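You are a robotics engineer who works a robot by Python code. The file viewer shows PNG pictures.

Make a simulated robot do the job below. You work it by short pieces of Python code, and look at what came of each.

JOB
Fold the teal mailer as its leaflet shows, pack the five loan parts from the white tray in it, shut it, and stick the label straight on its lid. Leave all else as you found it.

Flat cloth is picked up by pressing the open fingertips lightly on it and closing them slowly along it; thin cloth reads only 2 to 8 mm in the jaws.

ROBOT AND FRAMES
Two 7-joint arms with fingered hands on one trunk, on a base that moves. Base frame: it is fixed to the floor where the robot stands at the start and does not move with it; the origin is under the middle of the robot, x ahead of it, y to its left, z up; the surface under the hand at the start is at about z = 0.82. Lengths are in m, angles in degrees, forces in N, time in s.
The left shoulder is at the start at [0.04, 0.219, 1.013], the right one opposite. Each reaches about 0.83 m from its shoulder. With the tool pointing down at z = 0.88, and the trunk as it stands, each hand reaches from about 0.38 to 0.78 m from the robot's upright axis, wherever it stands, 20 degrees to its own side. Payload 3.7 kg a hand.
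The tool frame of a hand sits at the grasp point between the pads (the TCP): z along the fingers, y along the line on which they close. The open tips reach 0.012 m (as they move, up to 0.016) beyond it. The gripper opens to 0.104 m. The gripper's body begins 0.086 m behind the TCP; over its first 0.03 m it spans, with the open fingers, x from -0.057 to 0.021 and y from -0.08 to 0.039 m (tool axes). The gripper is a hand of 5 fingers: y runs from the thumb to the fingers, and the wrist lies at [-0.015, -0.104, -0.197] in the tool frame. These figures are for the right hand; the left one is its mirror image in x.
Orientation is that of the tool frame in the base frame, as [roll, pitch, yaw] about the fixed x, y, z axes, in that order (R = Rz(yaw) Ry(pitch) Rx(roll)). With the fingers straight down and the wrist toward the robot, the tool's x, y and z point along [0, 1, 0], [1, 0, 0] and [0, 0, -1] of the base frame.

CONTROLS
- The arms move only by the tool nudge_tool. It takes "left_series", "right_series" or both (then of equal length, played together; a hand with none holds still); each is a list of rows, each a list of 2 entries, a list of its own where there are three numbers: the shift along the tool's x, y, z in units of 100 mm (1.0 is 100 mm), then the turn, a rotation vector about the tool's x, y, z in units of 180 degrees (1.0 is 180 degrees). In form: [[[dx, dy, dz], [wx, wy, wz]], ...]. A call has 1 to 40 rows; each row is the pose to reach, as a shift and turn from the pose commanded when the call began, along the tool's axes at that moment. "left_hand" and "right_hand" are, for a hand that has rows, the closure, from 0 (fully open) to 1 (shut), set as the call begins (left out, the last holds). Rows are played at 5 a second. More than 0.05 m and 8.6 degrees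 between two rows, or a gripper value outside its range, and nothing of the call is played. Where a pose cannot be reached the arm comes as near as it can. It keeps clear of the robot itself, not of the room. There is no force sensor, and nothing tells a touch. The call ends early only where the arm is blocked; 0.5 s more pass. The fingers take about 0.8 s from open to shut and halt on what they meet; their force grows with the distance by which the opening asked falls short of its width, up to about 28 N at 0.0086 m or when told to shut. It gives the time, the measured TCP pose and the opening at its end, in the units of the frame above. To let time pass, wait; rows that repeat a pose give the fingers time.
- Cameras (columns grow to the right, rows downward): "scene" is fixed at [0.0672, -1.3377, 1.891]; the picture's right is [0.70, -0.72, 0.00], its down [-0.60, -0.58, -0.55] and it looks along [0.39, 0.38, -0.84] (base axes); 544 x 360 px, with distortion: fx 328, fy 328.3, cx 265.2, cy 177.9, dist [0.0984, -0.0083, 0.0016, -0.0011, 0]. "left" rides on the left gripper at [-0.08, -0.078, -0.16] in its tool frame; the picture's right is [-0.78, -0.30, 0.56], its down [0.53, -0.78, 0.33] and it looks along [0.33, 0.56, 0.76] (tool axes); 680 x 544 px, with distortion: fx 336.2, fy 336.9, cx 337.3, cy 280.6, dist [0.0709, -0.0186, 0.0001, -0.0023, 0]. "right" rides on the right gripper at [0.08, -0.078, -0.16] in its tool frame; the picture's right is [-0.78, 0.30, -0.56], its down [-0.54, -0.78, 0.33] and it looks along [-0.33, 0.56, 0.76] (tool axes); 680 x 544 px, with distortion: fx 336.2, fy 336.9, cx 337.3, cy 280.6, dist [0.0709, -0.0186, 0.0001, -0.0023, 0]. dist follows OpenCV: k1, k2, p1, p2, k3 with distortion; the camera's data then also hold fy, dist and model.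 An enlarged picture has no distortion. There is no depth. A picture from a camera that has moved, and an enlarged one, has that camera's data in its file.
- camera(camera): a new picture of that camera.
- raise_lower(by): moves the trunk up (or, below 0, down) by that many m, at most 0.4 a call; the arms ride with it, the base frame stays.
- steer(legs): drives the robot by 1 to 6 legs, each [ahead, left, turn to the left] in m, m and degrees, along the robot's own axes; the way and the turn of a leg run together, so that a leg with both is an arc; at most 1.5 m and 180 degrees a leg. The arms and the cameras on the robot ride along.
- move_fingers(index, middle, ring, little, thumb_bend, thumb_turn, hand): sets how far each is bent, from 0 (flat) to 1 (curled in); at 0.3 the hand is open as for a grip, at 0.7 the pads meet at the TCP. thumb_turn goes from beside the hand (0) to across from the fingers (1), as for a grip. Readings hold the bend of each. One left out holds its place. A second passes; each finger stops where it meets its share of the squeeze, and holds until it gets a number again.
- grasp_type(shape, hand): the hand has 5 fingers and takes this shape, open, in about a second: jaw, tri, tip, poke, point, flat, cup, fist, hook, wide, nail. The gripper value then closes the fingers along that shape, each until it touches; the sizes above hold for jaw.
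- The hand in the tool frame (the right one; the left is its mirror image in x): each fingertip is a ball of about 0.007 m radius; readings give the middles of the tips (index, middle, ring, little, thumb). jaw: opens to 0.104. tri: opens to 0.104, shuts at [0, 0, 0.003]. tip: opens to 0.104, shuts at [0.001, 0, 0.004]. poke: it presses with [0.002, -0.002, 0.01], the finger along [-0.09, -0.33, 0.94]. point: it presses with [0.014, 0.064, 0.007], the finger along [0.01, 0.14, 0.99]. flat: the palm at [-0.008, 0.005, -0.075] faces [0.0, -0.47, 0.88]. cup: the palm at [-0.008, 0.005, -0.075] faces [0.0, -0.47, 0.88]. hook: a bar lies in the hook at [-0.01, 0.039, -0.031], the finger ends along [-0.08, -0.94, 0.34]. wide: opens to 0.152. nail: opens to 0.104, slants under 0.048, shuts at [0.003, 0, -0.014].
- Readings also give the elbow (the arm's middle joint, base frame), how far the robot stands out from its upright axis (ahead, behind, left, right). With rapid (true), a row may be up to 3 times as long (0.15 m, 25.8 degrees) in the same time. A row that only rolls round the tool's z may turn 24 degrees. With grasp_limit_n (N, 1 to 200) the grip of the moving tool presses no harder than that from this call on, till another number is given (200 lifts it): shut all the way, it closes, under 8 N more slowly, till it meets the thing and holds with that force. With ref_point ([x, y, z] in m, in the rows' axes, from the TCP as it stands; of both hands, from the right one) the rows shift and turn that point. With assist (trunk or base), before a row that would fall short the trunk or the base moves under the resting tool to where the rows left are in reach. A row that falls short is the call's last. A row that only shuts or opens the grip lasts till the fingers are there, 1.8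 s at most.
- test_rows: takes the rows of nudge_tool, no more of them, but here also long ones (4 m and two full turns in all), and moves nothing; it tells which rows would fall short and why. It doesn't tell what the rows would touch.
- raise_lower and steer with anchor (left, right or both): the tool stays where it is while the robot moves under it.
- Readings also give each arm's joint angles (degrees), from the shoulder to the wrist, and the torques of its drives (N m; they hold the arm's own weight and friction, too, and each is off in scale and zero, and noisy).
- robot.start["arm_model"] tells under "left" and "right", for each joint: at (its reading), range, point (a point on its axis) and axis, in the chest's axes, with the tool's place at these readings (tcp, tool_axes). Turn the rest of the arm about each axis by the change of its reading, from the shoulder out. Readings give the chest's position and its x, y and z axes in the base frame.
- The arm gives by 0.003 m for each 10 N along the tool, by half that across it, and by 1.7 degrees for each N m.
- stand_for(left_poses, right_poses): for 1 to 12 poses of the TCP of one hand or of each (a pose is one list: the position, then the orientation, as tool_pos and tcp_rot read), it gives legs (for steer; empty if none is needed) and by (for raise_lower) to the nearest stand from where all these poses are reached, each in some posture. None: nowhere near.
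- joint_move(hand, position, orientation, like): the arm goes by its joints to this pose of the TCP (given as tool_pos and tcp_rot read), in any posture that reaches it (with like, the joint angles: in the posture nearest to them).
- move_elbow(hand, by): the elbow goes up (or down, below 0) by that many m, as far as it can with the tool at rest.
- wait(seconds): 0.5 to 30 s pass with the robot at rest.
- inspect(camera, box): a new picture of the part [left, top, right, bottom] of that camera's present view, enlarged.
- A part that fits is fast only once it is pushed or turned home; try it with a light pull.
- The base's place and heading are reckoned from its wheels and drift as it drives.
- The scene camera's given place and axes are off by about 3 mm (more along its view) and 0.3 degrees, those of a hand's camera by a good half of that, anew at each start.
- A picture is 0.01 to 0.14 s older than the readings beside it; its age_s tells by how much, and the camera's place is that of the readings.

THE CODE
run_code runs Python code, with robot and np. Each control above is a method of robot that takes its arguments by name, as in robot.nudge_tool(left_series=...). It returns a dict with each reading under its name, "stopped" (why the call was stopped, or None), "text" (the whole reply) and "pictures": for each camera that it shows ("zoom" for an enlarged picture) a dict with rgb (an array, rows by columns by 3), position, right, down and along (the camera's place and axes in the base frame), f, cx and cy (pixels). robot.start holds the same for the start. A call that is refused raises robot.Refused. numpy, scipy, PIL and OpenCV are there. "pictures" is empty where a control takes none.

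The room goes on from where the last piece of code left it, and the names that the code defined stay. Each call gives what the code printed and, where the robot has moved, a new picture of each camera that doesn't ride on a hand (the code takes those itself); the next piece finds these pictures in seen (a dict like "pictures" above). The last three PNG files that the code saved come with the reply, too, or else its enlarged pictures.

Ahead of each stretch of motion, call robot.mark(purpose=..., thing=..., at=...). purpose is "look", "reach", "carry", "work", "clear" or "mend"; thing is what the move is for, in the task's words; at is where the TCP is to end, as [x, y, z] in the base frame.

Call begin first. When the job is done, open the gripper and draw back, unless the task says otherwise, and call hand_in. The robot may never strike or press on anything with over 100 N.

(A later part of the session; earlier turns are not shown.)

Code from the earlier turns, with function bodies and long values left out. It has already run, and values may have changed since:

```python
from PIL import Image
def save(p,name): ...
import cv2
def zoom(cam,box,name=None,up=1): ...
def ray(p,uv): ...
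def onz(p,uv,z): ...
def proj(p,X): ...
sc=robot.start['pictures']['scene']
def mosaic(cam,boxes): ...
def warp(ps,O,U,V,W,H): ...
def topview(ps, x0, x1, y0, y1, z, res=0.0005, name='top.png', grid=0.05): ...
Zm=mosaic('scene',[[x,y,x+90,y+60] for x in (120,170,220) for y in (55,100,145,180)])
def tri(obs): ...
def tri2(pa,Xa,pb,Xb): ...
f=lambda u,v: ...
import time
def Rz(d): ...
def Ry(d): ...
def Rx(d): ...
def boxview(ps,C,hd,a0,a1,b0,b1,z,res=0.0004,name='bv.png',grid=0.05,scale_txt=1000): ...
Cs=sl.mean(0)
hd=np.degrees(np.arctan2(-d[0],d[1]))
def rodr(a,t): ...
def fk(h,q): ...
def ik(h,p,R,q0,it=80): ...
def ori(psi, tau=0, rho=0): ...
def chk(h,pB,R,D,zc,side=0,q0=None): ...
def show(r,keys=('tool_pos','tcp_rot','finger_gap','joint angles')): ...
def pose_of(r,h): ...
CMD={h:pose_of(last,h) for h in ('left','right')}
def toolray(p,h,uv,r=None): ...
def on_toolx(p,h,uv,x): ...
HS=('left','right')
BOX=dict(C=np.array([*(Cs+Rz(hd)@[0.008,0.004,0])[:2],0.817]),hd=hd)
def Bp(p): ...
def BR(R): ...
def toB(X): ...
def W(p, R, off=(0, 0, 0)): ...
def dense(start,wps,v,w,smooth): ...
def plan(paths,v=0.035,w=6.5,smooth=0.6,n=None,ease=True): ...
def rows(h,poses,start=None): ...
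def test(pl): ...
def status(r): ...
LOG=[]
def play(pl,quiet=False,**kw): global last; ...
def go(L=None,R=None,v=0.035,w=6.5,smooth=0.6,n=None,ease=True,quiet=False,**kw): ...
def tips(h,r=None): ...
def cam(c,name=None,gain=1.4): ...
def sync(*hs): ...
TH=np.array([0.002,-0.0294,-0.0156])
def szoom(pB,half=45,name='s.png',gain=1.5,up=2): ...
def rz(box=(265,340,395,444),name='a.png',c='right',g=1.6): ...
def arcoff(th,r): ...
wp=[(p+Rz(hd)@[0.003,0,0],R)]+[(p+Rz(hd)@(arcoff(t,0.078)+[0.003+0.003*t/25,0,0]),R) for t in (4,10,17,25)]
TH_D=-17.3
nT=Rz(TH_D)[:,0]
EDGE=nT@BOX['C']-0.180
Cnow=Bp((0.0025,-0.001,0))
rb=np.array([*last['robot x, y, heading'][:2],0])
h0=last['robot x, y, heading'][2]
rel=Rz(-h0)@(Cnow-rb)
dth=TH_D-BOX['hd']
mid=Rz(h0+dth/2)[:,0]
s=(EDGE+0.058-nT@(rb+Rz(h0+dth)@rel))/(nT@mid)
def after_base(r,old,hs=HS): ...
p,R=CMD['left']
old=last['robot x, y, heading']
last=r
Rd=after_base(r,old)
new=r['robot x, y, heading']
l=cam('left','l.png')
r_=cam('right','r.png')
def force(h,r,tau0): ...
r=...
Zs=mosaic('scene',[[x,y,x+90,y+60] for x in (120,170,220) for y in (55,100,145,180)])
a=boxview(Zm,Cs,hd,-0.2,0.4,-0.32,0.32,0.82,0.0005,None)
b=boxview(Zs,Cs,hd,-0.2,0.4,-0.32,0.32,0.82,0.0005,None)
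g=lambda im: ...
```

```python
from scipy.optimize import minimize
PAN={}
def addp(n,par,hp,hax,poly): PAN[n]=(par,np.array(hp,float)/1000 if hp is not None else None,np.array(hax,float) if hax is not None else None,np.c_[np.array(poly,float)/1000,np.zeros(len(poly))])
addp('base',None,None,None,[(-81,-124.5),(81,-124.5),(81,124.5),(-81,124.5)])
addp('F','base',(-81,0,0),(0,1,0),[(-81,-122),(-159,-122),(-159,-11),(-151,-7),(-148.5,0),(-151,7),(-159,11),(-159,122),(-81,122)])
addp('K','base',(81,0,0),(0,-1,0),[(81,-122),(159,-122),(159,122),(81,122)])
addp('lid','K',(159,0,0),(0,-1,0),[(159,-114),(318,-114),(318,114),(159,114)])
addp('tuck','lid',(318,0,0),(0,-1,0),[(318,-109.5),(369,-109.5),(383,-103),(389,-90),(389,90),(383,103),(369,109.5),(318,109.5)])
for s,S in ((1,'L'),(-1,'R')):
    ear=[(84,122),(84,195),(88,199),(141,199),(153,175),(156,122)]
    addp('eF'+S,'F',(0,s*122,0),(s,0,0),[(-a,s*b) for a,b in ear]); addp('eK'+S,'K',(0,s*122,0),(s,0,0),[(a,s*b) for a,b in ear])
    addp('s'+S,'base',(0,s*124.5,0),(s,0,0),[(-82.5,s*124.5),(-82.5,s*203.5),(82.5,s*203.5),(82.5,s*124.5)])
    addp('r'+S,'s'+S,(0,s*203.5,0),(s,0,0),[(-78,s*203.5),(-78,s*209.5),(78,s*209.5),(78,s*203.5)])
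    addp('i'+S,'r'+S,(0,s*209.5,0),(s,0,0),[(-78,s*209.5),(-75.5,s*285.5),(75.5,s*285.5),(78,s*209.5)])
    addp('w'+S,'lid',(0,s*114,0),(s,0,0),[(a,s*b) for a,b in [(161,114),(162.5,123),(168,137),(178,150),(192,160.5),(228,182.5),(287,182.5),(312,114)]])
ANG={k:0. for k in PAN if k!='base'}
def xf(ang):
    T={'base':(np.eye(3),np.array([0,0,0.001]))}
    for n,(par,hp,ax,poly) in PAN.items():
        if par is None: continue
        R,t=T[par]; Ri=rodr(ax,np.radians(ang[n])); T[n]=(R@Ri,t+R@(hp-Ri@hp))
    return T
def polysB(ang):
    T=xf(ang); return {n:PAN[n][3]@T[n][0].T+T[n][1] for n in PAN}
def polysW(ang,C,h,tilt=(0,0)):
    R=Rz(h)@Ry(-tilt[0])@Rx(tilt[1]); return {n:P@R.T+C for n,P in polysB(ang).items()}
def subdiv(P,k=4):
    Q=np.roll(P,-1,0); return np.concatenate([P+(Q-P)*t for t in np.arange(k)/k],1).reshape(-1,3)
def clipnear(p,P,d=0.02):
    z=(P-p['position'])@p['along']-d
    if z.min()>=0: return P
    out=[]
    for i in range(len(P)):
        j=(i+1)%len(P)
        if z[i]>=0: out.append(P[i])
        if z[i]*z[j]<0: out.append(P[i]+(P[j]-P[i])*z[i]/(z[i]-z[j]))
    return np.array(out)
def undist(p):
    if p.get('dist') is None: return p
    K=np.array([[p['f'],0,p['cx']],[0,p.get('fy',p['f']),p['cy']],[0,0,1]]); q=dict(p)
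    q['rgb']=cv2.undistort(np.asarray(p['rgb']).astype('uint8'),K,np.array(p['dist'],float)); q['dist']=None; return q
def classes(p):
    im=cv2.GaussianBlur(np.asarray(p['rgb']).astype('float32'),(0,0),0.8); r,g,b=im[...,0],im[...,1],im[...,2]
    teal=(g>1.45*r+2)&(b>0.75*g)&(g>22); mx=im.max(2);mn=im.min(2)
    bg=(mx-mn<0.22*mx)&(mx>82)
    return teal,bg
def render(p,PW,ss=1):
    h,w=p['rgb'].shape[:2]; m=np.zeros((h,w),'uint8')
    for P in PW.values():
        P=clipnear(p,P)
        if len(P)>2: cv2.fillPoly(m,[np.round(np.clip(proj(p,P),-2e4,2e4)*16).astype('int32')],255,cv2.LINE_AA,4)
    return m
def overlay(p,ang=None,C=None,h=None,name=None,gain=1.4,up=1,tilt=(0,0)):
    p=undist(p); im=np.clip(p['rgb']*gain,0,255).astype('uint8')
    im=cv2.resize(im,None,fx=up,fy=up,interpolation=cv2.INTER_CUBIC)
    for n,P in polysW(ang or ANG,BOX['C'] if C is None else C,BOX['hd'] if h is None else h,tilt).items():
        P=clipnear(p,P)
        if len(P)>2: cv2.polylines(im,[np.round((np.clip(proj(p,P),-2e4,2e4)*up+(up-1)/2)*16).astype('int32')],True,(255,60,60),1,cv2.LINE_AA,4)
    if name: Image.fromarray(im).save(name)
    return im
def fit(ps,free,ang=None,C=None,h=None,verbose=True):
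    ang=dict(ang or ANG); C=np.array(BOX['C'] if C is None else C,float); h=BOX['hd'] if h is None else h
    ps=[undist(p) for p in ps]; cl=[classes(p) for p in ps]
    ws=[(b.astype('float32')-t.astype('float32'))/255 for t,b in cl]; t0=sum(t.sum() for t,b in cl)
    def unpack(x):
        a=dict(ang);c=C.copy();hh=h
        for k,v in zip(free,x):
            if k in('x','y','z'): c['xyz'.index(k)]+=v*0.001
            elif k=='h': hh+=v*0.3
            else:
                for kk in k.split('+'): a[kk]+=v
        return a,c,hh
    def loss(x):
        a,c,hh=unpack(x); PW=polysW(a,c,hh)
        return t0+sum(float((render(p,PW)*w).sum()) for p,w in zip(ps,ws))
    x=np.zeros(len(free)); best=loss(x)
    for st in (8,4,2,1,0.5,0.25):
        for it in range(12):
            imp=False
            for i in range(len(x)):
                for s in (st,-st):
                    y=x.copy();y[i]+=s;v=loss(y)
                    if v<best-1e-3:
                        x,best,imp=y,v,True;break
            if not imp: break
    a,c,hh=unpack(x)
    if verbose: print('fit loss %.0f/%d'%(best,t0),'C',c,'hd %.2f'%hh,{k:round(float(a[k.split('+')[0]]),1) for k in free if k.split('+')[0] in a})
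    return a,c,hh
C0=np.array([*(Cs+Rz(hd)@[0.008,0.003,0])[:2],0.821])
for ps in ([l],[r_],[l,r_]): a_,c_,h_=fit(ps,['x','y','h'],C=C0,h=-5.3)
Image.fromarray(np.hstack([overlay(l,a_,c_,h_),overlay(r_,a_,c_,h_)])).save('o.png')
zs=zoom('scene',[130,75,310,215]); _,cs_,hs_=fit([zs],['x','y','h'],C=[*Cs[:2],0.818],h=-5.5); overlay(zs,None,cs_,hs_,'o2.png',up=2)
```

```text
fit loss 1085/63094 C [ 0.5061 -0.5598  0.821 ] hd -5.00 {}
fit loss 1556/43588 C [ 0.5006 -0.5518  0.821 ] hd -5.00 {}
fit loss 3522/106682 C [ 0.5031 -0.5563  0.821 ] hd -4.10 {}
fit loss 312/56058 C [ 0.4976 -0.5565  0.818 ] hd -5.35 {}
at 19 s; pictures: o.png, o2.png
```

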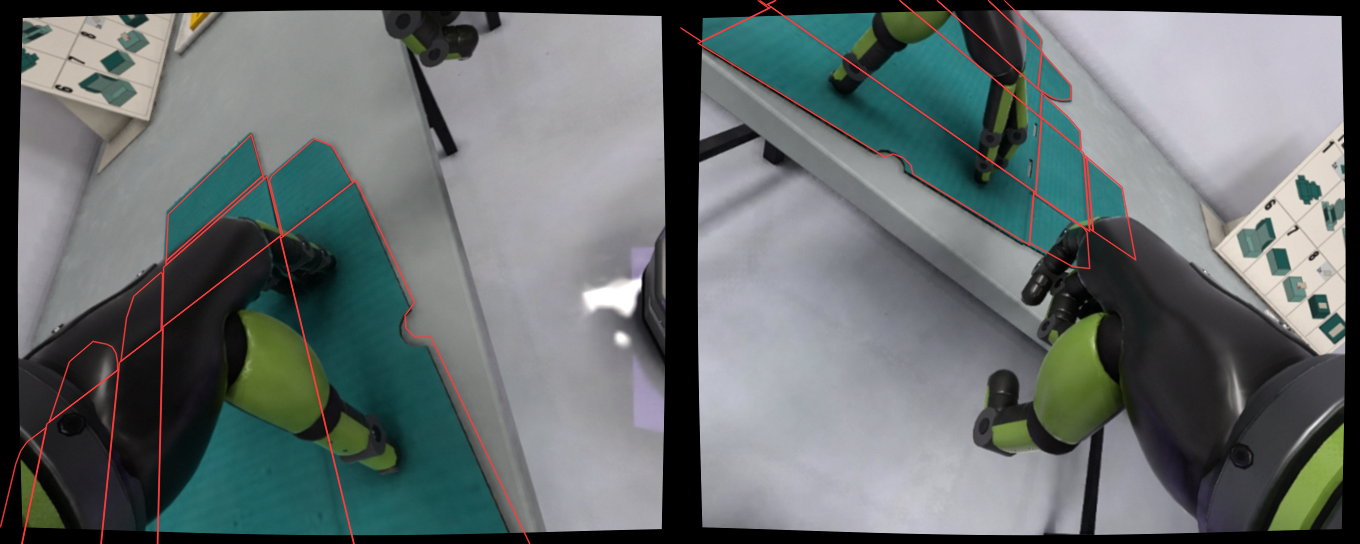

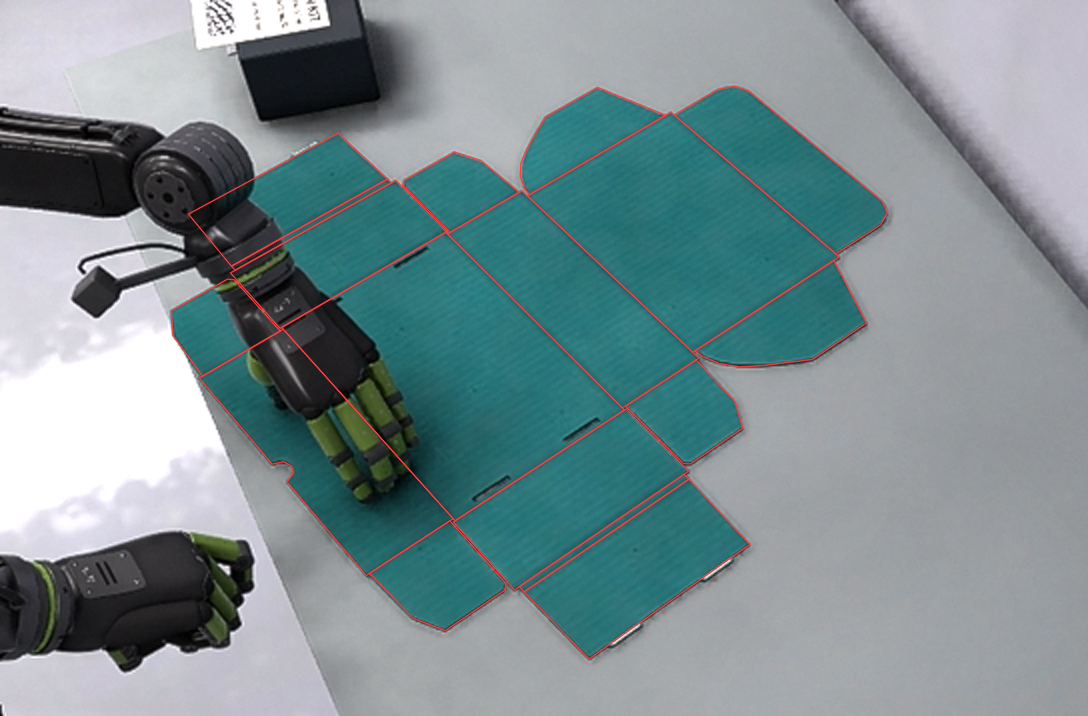

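```python
BOX=dict(C=np.array([0.503,-0.556,0.821]),hd=-5.0)
LM=np.array([0.0102,0.0591,0.0038]); RI=np.array([-0.0003,0.0573,0.0036])
print(toB(CMD['left'][0]),toB(CMD['right'][0]))
pL,RL=CMD['left']
Lp=[(pL+[0,0,0.03],RL),W((0.09,0.23,0.05),ori(-15,-3),LM),W((0.095,0.243,0.025),ori(-10,-3),LM)]
for tau in (-3,0,8):
    Rp=[W((-0.05,-0.24,0.07),ori(0,tau),RI),W((0.095,-0.245,0.03),ori(0,tau),RI),W((0.092,-0.245,0.005),ori(0,tau),RI)]
    pl=plan({'left':Lp,'right':Rp}); print(tau,len(pl['left']),test(pl)[:330])
```

```text
[-0.1175 -0.0033  0.0105] [-0.2763 -0.0978  0.0317]
-3 14 every row is in reach
left fingertips at the last pose, as now bent (base frame): [[0.614, -0.341, 0.846], [0.621, -0.325, 0.845], [0.625, -0.309, 0.849], [0.627, -0.294, 0.868], [0.503, -0.305, 0.853]]
right fingertips at the last pose, as now bent (base frame): [[0.545, -0.805, 0.843], [0.515, -0.813, 0.879], [0.511, -0.828, 0
0 14 every row is in reach
left fingertips at the last pose, as now bent (base frame): [[0.614, -0.341, 0.846], [0.621, -0.325, 0.845], [0.625, -0.309, 0.849], [0.627, -0.294, 0.868], [0.503, -0.305, 0.853]]
right fingertips at the last pose, as now bent (base frame): [[0.545, -0.805, 0.842], [0.512, -0.812, 0.876], [0.507, -0.828, 0
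8 14 every row is in reach
left fingertips at the last pose, as now bent (base frame): [[0.614, -0.341, 0.846], [0.621, -0.325, 0.845], [0.625, -0.309, 0.849], [0.627, -0.294, 0.868], [0.503, -0.305, 0.853]]
right fingertips at the last pose, as now bent (base frame): [[0.543, -0.805, 0.837], [0.505, -0.812, 0.867], [0.5, -0.827, 0.8
at 19 s; pictures: scene
```

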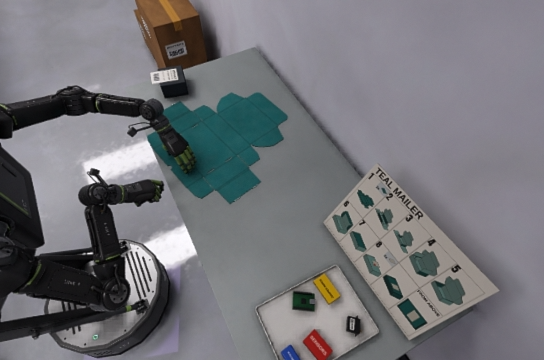

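```python
Rp=[W((-0.05,-0.24,0.07),ori(0,-3),RI),W((0.095,-0.245,0.025),ori(0,-3),RI)]
robot.mark(purpose='mend',thing='teal mailer',at=list(Rp[-1][0]))
go(L=Lp,R=Rp,right_hand=0.0)
print(tips('left')*1000,tips('right')*1000,last['left_joint torques'],last['right_joint torques'])
l=cam('left');r_=cam('right')
fl=fit([l],['x','y','z','h']);fr=fit([r_],['x','y','z','h'])
Image.fromarray(np.hstack([overlay(l,*fl),overlay(r_,*fr)])).save('o.png')
```

```text
t=22.1 
  l B [ 37.4 240.5  30.6] err [ 2.1 -2.7 -1.3] 0.9deg gap 0.1041 q [ 61  48 -58  72  57 -60  22] elb z 1.0491
  r B [  39.3 -244.5   30.5] err [ 1.3  0.2 -1.1] 0.2deg gap 0.0967 q [ 80  -6 -39   3  41 -49  -6] elb z 1.1084
[[ 93.0921 224.4852  25.0417]
 [ 97.3312 240.7599  22.8733]
 [101.2102 256.9854  27.7332]
 [102.0322 272.7256  46.1718]
 [-20.615  251.4383  31.585 ]] [[  96.8914 -244.8081   24.0729]
 [  37.7887 -253.5113   77.3561]
 [  35.6509 -269.7151   85.1892]
 [  34.425  -280.8172   93.3714]
 [ -19.4484 -245.0112   31.9795]] [23.14, 4.38, 8.05, 1.01, -0.29, 0.95, 0.07] [21.04, 0.04, 0.11, 4.67, 0.25, 0.68, -0.16]
fit loss 435/165928 C [ 0.508  -0.5545  0.8232] hd -5.00 {}
fit loss 1919/153669 C [ 0.5045 -0.555   0.82  ] hd -5.30 {}
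at 23 s; pictures: scene, o.png
```

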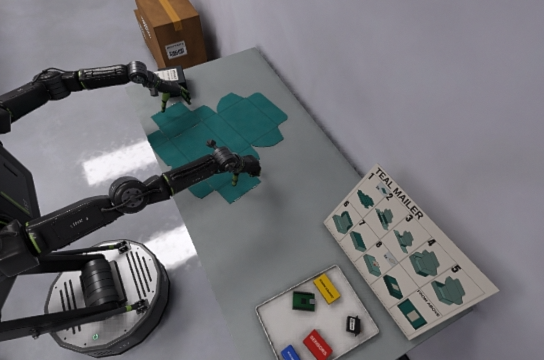

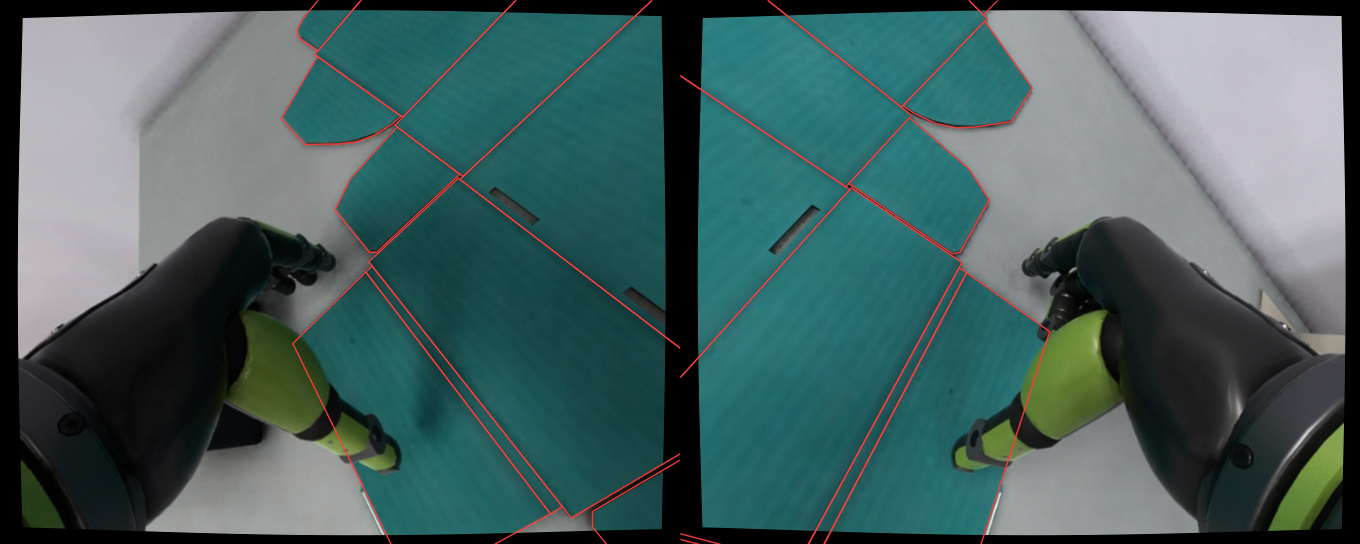

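```python
sync()
BOX=dict(C=np.array([0.506,-0.555,0.821]),hd=-5.1)
def hooks(a): return W((a+0.002,0.243,0.0065),ori(-3,-3),LM),W((a-0.0015,-0.245,0.0045),ori(0,-3),RI)
hl,hr=hooks(0.089)
robot.mark(purpose='reach',thing='teal mailer',at=list(hr[0]))
tl0=np.array(last['left_joint torques']);tr0=np.array(last['right_joint torques'])
go(L=[hl],R=[hr],n=3)
print(tips('left')[:2]*1000,tips('right')[0]*1000,force('left',last,tl0)[0],force('right',last,tr0)[0])
```

```text
t=25.8 
  l B [ 32.1 235.5  14.8] err [ 0.4 -0.4  1.4] 0.6deg gap 0.1041 q [ 60  48 -60  73  51 -61  34] elb z 1.0449
  r B [  31.  -245.9   10.5] err [ 0.5 -1.2 -0.6] 0.3deg gap 0.0974 q [ 73  -1 -42  17  40 -52   0] elb z 1.0765
[[ 89.3931 226.725    9.323 ]
 [ 91.5336 243.4138   7.2153]] [  88.7636 -245.5176    4.9659] [ 1.7239 -0.2243  1.4726] [ 2.2815 -0.0035 -1.5295]
at 26 s; pictures: scene
```

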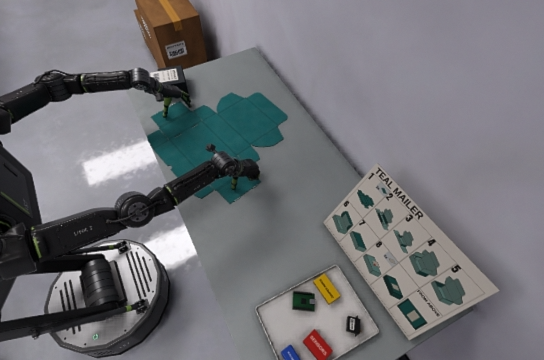

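```python
B0=dict(BOX); B0['C']=BOX['C'].copy()
dirm=Rz((B0['hd']+TH_D)/2)[:,0]; sdrag=(EDGE+0.058-nT@B0['C'])/(nT@dirm); print(sdrag)
def hookpath(ts):
    L=[];R=[]
    for t in ts:
        BOX['C']=B0['C']+dirm*sdrag*t+[0,0,-0.0012]; BOX['hd']=B0['hd']+(TH_D-B0['hd'])*t
        a,b=hooks(0.081); L.append(a);R.append(b)
    BOX['C']=BOX['C']+[0,0,0.0012]
    return {'left':L,'right':R}
pl=hookpath([0,0.08,0.18])
robot.mark(purpose='carry',thing='teal mailer',at=list(pl['right'][-1][0]))
play(pl)
print(tips('left')[:2]*1000,tips('right')[0]*1000,BOX)
l=cam('left');r_=cam('right')
fl=fit([l],['x','y','z','h']);fr=fit([r_],['x','y','z','h'])
Image.fromarray(np.hstack([overlay(l,*fl),overlay(r_,*fr)])).save('o.png')
```

```text
-0.128632740268215
t=27.7 
  l B [ 23.3 235.9  13.9] err [-0.4 -0.   1.7] 0.6deg gap 0.1042 q [ 58  51 -60  80  52 -60  35] elb z 1.0471
  r B [  22.8 -244.7    9.8] err [ 0.3  0.  -0.1] 0.1deg gap 0.0961 q [ 62  11 -48  51  36 -64  18] elb z 1.0166
[[ 81.6752 225.9509   7.7859]
 [ 82.799  243.906    6.5209]] [  80.581  -244.5915    4.5686] {'C': array([ 0.4833, -0.5505,  0.821 ]), 'hd': -7.295999999999999}
fit loss 1396/170210 C [ 0.4823 -0.55    0.825 ] hd -7.00 {}
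fit loss 1510/161011 C [ 0.4773 -0.5495  0.821 ] hd -7.30 {}
at 29 s; pictures: scene, o.png
```

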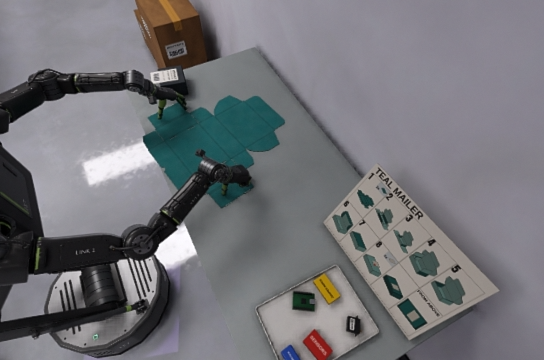

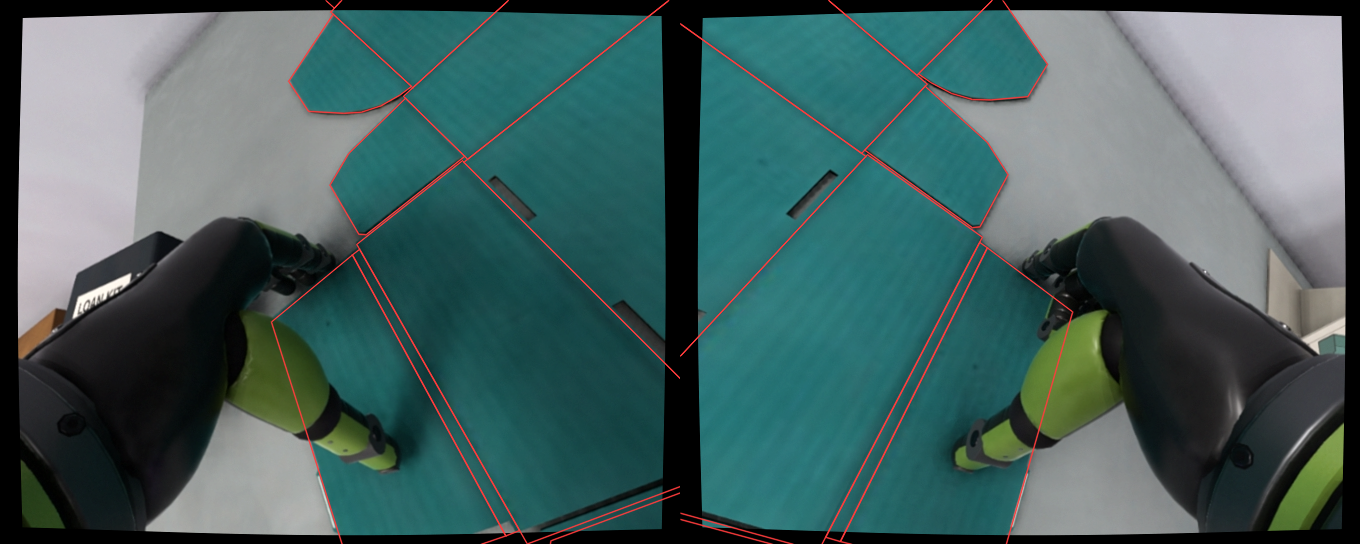

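```python
pl=hookpath([0.25,0.36,0.48,0.6,0.72,0.84,0.93,0.98])
robot.mark(purpose='carry',thing='teal mailer',at=list(pl['right'][-1][0]))
play(pl)
print(tips('left')[:2]*1000,tips('right')[0]*1000,BOX)
l=cam('left');r_=cam('right')
fl=fit([l],['x','y','z','h']);fr=fit([r_],['x','y','z','h'])
Image.fromarray(np.hstack([overlay(l,*fl),overlay(r_,*fr)])).save('o.png')
z=szoom((0.05,0,0),100)
```

```text
t=31.6 
  l B [ 23.3 234.7  13.3] err [-0.5 -1.2  1.1] 0.6deg gap 0.1042 q [ 52  62 -59  95  55 -57  32] elb z 1.0541
  r B [  21.9 -246.9   10.7] err [-0.5 -2.2  0.8] 0.4deg gap 0.0972 q [ 44  29 -48 100  26 -84  46] elb z 0.9525
[[ 81.618  224.9943   7.0833]
 [ 83.1    242.8409   6.799 ]] [  82.2949 -246.5439    6.0575] {'C': array([ 0.3823, -0.5305,  0.821 ]), 'hd': -17.056}
fit loss 852/170704 C [ 0.3831 -0.5295  0.8225] hd -17.06 {}
fit loss 1869/160641 C [ 0.3803 -0.5295  0.82  ] hd -17.06 {}
at 35 s; pictures: scene, o.png, s.png
```

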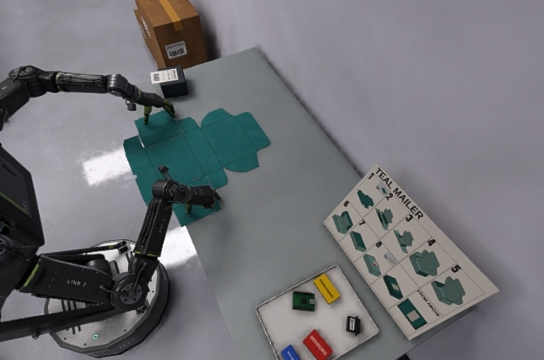

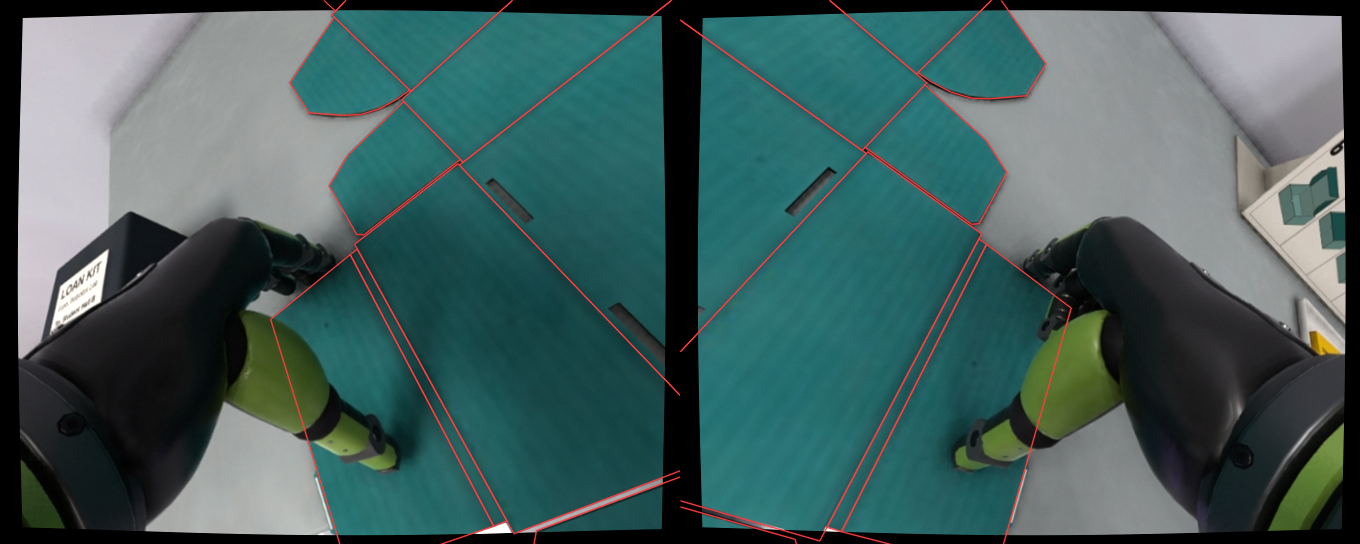

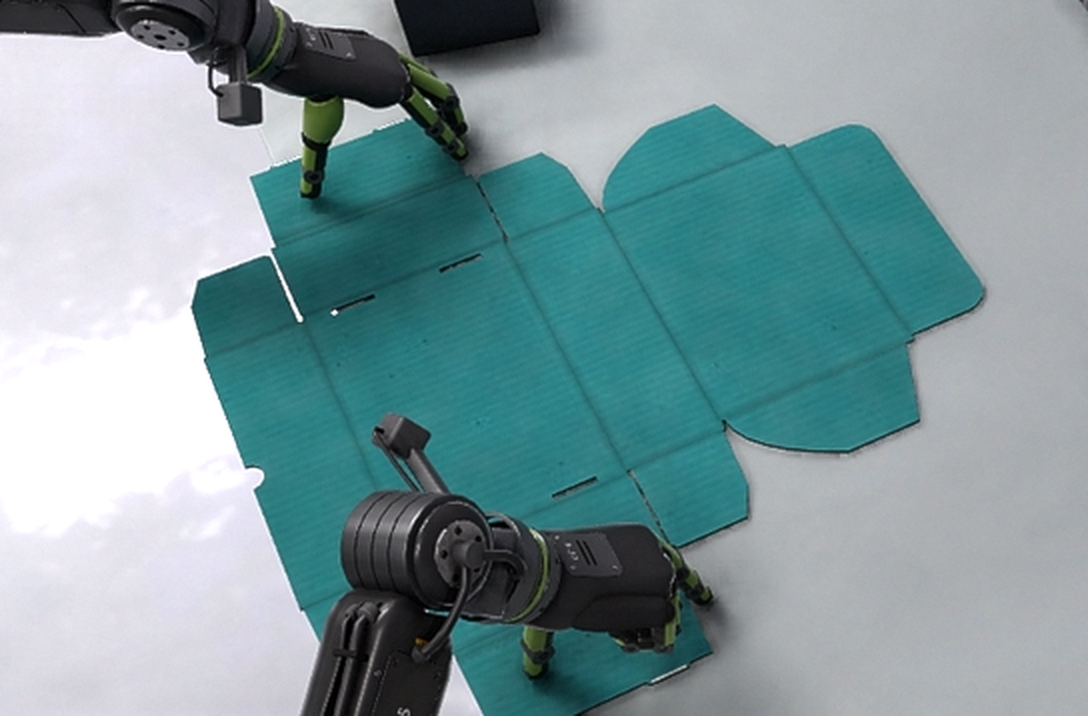

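```python
BOX=dict(C=np.array([0.3817,-0.5295,0.821]),hd=-17.06)
zs=zoom('scene',[110,90,290,230])
a_,cs_,hs_=fit([zs],['x','y','h','F','eFL','eFR'],C=[0.378,-0.53,0.818],h=-17.2); overlay(zs,a_,cs_,hs_,'o2.png',up=2)
def reg_scene(cs,hs):
    global SREG; SREG=(np.array(cs),hs,BOX['C'].copy(),BOX['hd'])
reg_scene(cs_,hs_)
def sfix(p):
    cs,hs,C,h=SREG; R=Rz(h-hs); q=dict(p); q['position']=R@(p['position']-cs)+C
    for k in ('right','down','along'): q[k]=R@p[k]
    return q
def sview(pB=(0,0,0.04),half=90):
    u,v=proj(sfix(sc),Bp(pB))[0]; return sfix(zoom('scene',[u-half,v-half*0.66,u+half,v+half*0.66]))
im=boxview([sfix(sc|{'rgb':seen['scene']['rgb']})],BOX['C'],BOX['hd'],-0.25,0.45,-1.0,0.5,0.821,0.001,'bv.png',0.1)
rb=np.array([*last['robot x, y, heading'][:2],0]); print('robot in B',toB(rb))
```

```text
fit loss 524/58448 C [ 0.3705 -0.5295  0.818 ] hd -18.10 {'F': -1.2, 'eFL': -0.2, 'eFR': 30.0}
robot in B [-0.5186 -0.103  -0.821 ]
at 37 s; pictures: o2.png, bv.png
```

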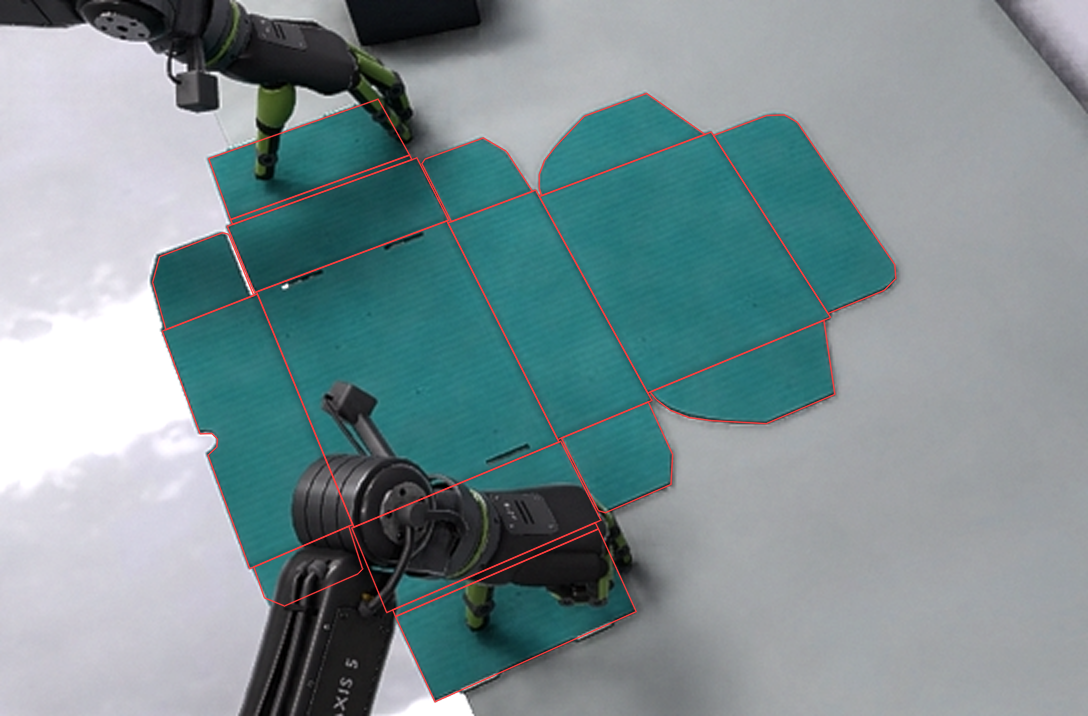

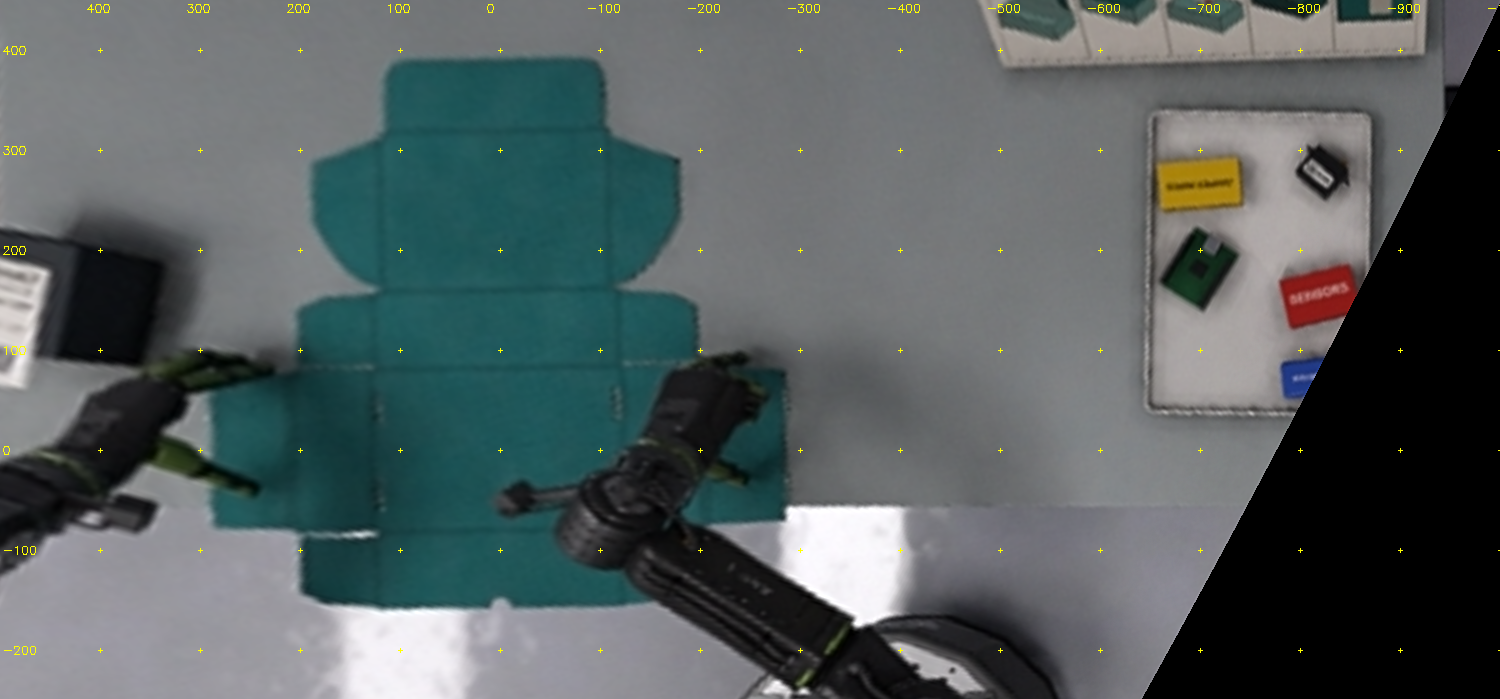

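```python
def up(h,dz,da=0,db=0): p,R=CMD[h]; return (p+Rz(BOX['hd'])@[da,db,dz],R)
def wallpt(th,r,off,hinge=-0.081,sgn=-1):
    t=np.radians(th); return np.array([hinge+sgn*(r*np.cos(t)+off*np.sin(t)),0,0.001+r*np.sin(t)-off*np.cos(t)])
Rf=ori(8,30); bF=np.array([0,-0.05,0])
robot.mark(purpose='reach',thing='front wall of the mailer',at=list(W(wallpt(0,0.069,0.013)+bF,Rf,TH)[0]))
go(L=[up('left',0.025,0.004)],R=[up('right',0.025,0.004)],n=1,quiet=True)
Lp=[W((0.025,0.13,0.05),ori(-55)),W((0.025,0.085,0.035),ori(-75)),W((0.025,0.085,0.0125),ori(-75))]
Rp=[W((-0.12,-0.15,0.05),ori(8,18),TH),W((-0.185,-0.07,0.025),Rf,TH),W((-0.185,-0.05,-0.014),Rf,TH),W(wallpt(0,0.069,0.014)+bF,Rf,TH)]
pl=plan({'left':Lp,'right':Rp},smooth=0.3); print(len(pl['left']),test(pl)[:300])
```

```text
13 every row is in reach
left fingertips at the last pose, as now bent (base frame): [[0.421, -0.514, 0.833], [0.438, -0.515, 0.832], [0.455, -0.517, 0.836], [0.47, -0.514, 0.855], [0.431, -0.397, 0.833]]
right fingertips at the last pose, as now bent (base frame): [[0.306, -0.55, 0.836], [0.227, -0.54
at 39 s; pictures: scene
```

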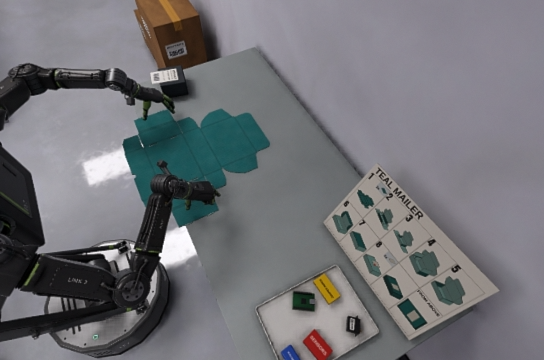

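```python
pl=plan({'left':Lp[:2],'right':Rp[:2]},smooth=0.4)
pl['right']+=[W((-0.184,-0.055,0.0),Rf,TH),W((-0.175,-0.05,-0.014),Rf,TH),Rp[-1]]
pl['left']+=[W((0.025,0.085,z),ori(-75)) for z in (0.022,0.015,0.0125)]
play(pl,right_hand=0.6)
print(tips('left')*1000,tips('right')*1000,last['left_joint torques'],last['right_joint torques'])
l=cam('left','l.png');r_=cam('right','r.png')
```

```text
t=44.4 
  l B [25.  84.9 14.6] err [ 0.  -0.1  2.1] 0.6deg gap 0.1042 q [ 58  42 -59  76  94 -68 -53] elb z 1.0285
  r B [-117.7  -49.2  -12.7] err [-1.  -1.9 -0.9] 0.4deg gap 0.0427 q [ 26  13 -79 114 -35 -84  72] elb z 0.8715
[[ 33.5629  26.0769  11.718 ]
 [ 50.5525  31.0658  11.3128]
 [ 67.2142  34.1589  15.7262]
 [ 81.2924  41.1706  34.1938]
 [ 10.1699 141.9499  11.9823]] [[-101.6585  -46.142    13.3251]
 [-142.9217  -61.9522   25.8021]
 [-148.4277  -77.891    32.3171]
 [-149.5763  -90.0791   35.6143]
 [-150.8068  -52.7176  -13.5756]] [21.79, 3.36, 8.38, 1.76, 0.4, 0.73, 0.19] [9.17, -3.74, 3.61, 5.02, -0.71, 0.37, -0.24]
at 44 s; pictures: scene, l.png, r.png
```

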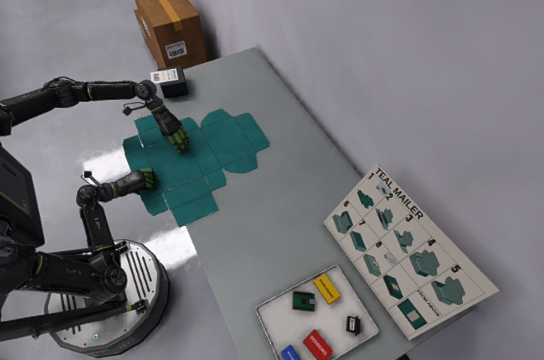

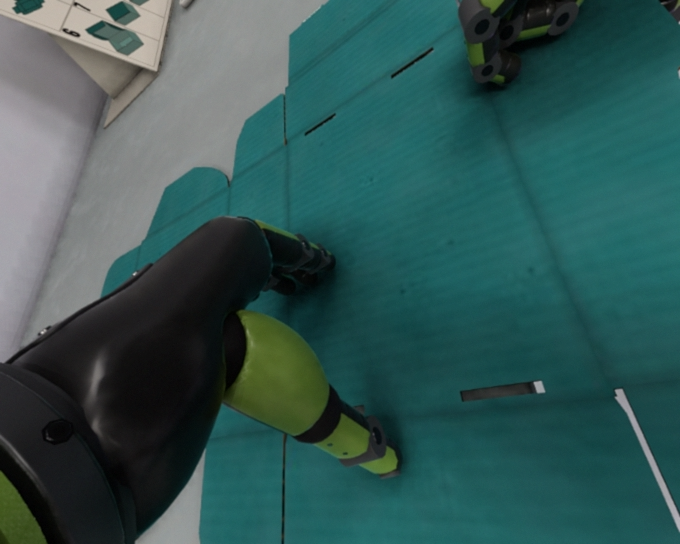

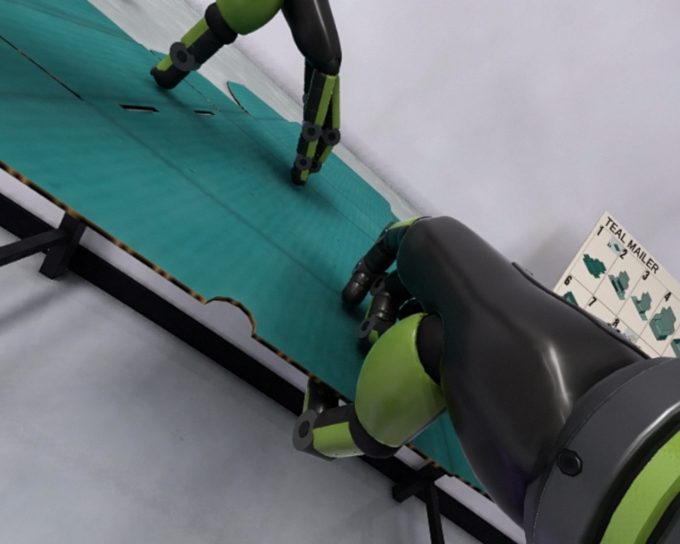

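```python
def fw(th,r=0.067,off=0.009,tau=None): return W(wallpt(th,r,off)+bF,ori(8,30-12*min(th,100)/100 if tau is None else tau),TH)
pl={'right':[fw(t) for t in (5,16,30,45,60,75,88,99,107,110)]}
print(test(pl)[:200])
robot.mark(purpose='work',thing='front wall of the mailer',at=list(pl['right'][-1][0]))
play(pl)
print(tips('right')[4]*1000,last['right_fingertips'][4],last['left_joint torques'],last['right_joint torques'])
l=cam('left');r_=cam('right'); zs=sview()
a_,c_,h_=fit([zs,l],['F','eFL','eFR'],ang=ANG|{'F':105})
Image.fromarray(np.hstack([overlay(l,a_),overlay(r_,a_)])).save('o.png'); overlay(zs,a_,name='o2.png',up=2)
```

```text
every row is in reach
right fingertips at the last pose, as now bent (base frame): [[0.356, -0.569, 0.904], [0.314, -0.572, 0.926], [0.306, -0.587, 0.933], [0.302, -0.598, 0.938], [0.302, -0.56, 0.888
t=46.9 
  l B [28.  84.9 21.6] err [ 3.  -0.1  9.1] 1.2deg gap 0.0976 q [ 59  42 -58  76  94 -68 -53] elb z 1.0327
  r B [-36.2 -50.3  59.9] err [-2.4 -2.9 -1.4] 0.3deg gap 0.0422 q [ 39   6 -61 109  -7 -90  55] elb z 0.9108
[-67.2462 -53.9266  65.5257] [0.0009, -0.028, -0.0149] [12.46, 2.41, 1.78, 1.37, 0.5, -1.45, 0.32] [15.22, -4.61, 4.57, 4.69, -1.07, 1.96, 0.14]
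fit loss 26454/240351 C [ 0.3817 -0.5295  0.821 ] hd -17.06 {'F': 79.5, 'eFL': 13.0, 'eFR': 32.0}
at 47 s; pictures: scene, o.png, o2.png
```

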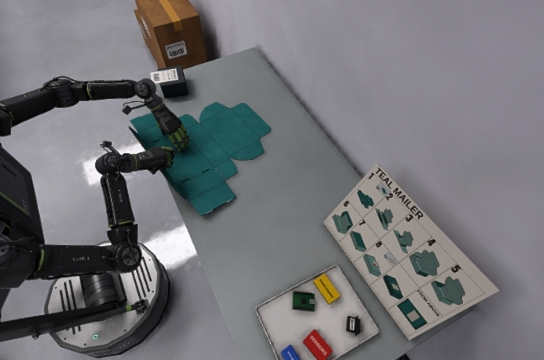

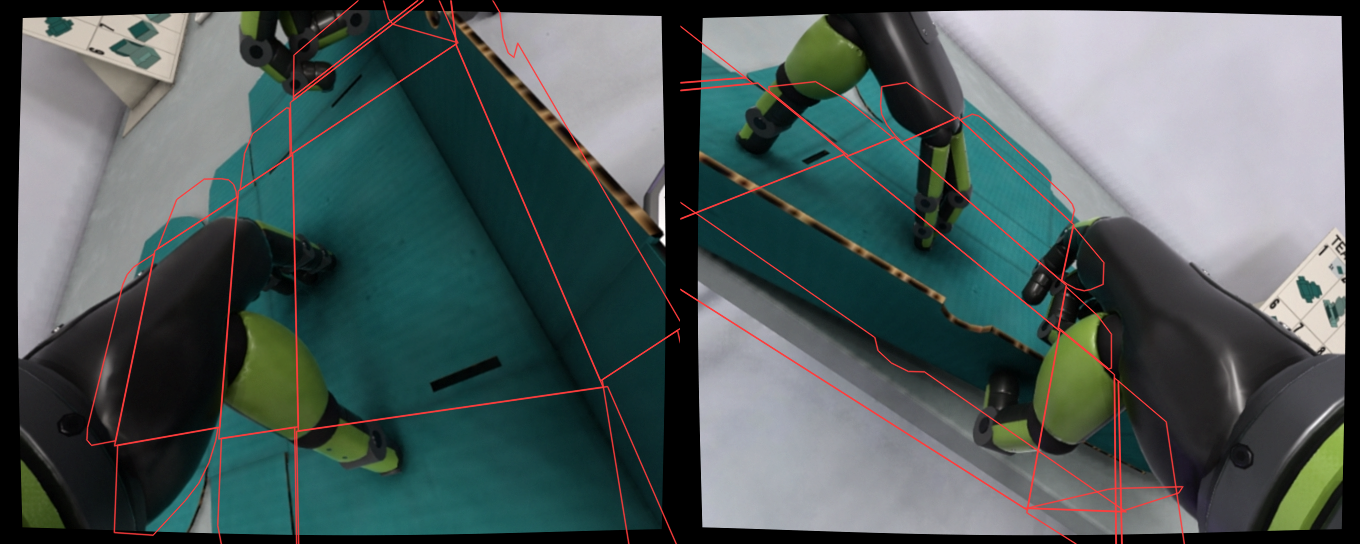

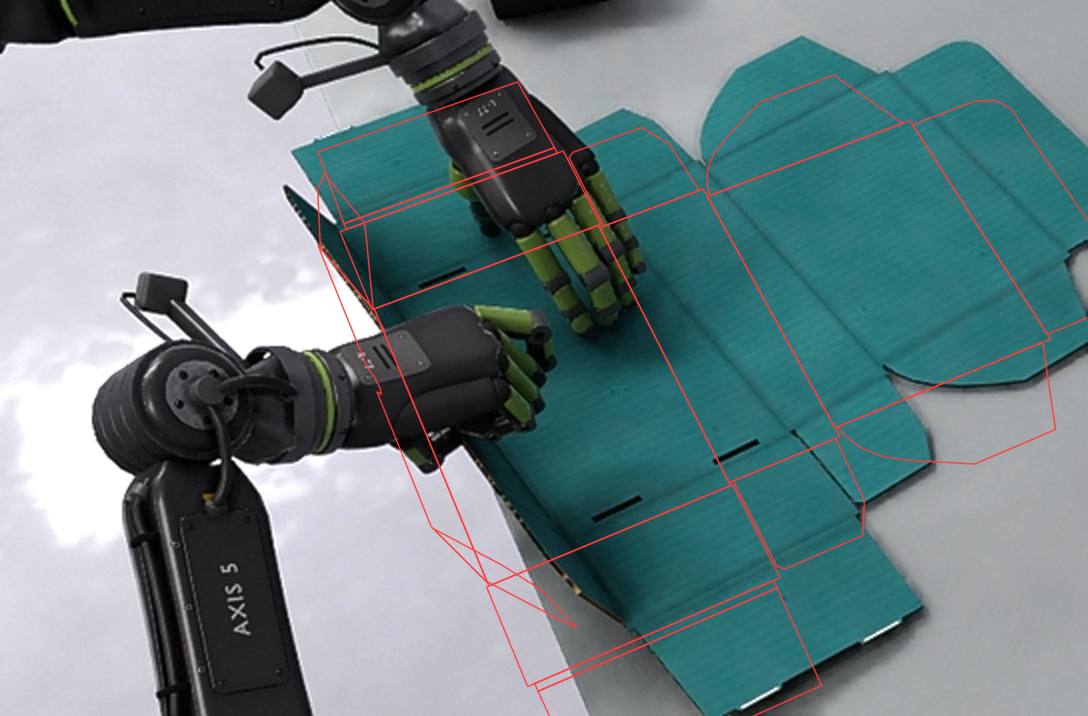

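```python
def fit(ps,free,ang=None,C=None,h=None,tilt=(0,0),verbose=True,steps=(8,4,2,1,0.5)):
    ang=dict(ang or ANG); C=np.array(BOX['C'] if C is None else C,float); h=BOX['hd'] if h is None else h
    ps=[undist(p) for p in ps]; cl=[classes(p) for p in ps]
    ws=[(b.astype('float32')-t.astype('float32'))/255 for t,b in cl]; t0=sum(t.sum() for t,b in cl)
    def unpack(x):
        a=dict(ang);c=C.copy();hh=h;tl=list(tilt)
        for k,v in zip(free,x):
            if k in('x','y','z'): c['xyz'.index(k)]+=v*0.001
            elif k=='h': hh+=v*0.3
            elif k=='p': tl[0]+=v*0.3
            elif k=='q': tl[1]+=v*0.3
            else:
                for kk in k.split('+'): a[kk]+=v
        return a,c,hh,tl
    def loss(x):
        a,c,hh,tl=unpack(x); PW=polysW(a,c,hh,tl)
        return t0+sum(float(np.vdot(render(p,PW).astype('float32'),w)) for p,w in zip(ps,ws))
    rng=np.random.default_rng(0); n=len(free)
    x=np.zeros(n); best=loss(x)
    for st in steps:
        for it in range(14):
            x0=x.copy()
            D=np.eye(n) if it%2==0 else np.linalg.qr(rng.normal(size=(n,n)))[0]
            for d in D:
                for s in (st,-st):
                    y=x+s*d;v=loss(y)
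                    if v<best-1e-3: x,best=y,v;break
            while np.any(x!=x0):
                y=x+(x-x0);v=loss(y)
                if v<best: x0,x,best=x,y,v
                else: break
            if it%2 and not np.any(x!=x0): break
    a,c,hh,tl=unpack(x)
    if verbose: print('fit loss %.0f/%d'%(best,t0),'C in B',np.round(toB(c)*1000,1),'hd %.2f'%hh,'tilt',np.round(tl,1),{k:round(float(a[k.split('+')[0]]),1) for k in free if k.split('+')[0] in a})
    return a,c,hh,tl
def ov(ps,F=None,name='o.png'):
    F=F or (ANG,BOX['C'],BOX['hd'],(0,0))
    ims=[overlay(p,F[0],F[1],F[2],tilt=F[3]) for p in ps]
    ims=[cv2.resize(i,(int(i.shape[1]*544/i.shape[0]),544),interpolation=cv2.INTER_CUBIC) for i in ims]
    if len(ims)==3:
        top=np.hstack(ims[:2]); bot=cv2.resize(ims[2],(int(ims[2].shape[1]*1.3),int(544*1.3)),interpolation=cv2.INTER_CUBIC); w=max(top.shape[1],bot.shape[1])
        pad=lambda i: np.pad(i,((0,0),(0,w-i.shape[1]),(0,0)))
        im=np.vstack([pad(top),pad(bot)])
    else: im=np.hstack(ims)
    Image.fromarray(im).save(name)
zs=sview((0.1,0,0.03),110)
t=time.time()
F=fit([zs,l,r_],['x','y','z','h','p','F','K','sL','sR'],ang=ANG|{'F':88,'K':8},C=Bp((0.025,0,0.011)),h=-13,tilt=(-8,0)); print(time.time()-t)
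ov([l,r_,zs],F)
```

```text
fit loss 3372/286281 C in B [24.  -3.2 14.9] hd -7.19 tilt [-8.4  0. ] {'F': 69.7, 'K': 8.6, 'sL': 0.8, 'sR': 0.6}
3.856750249862671
at 47 s; pictures: o.png
```

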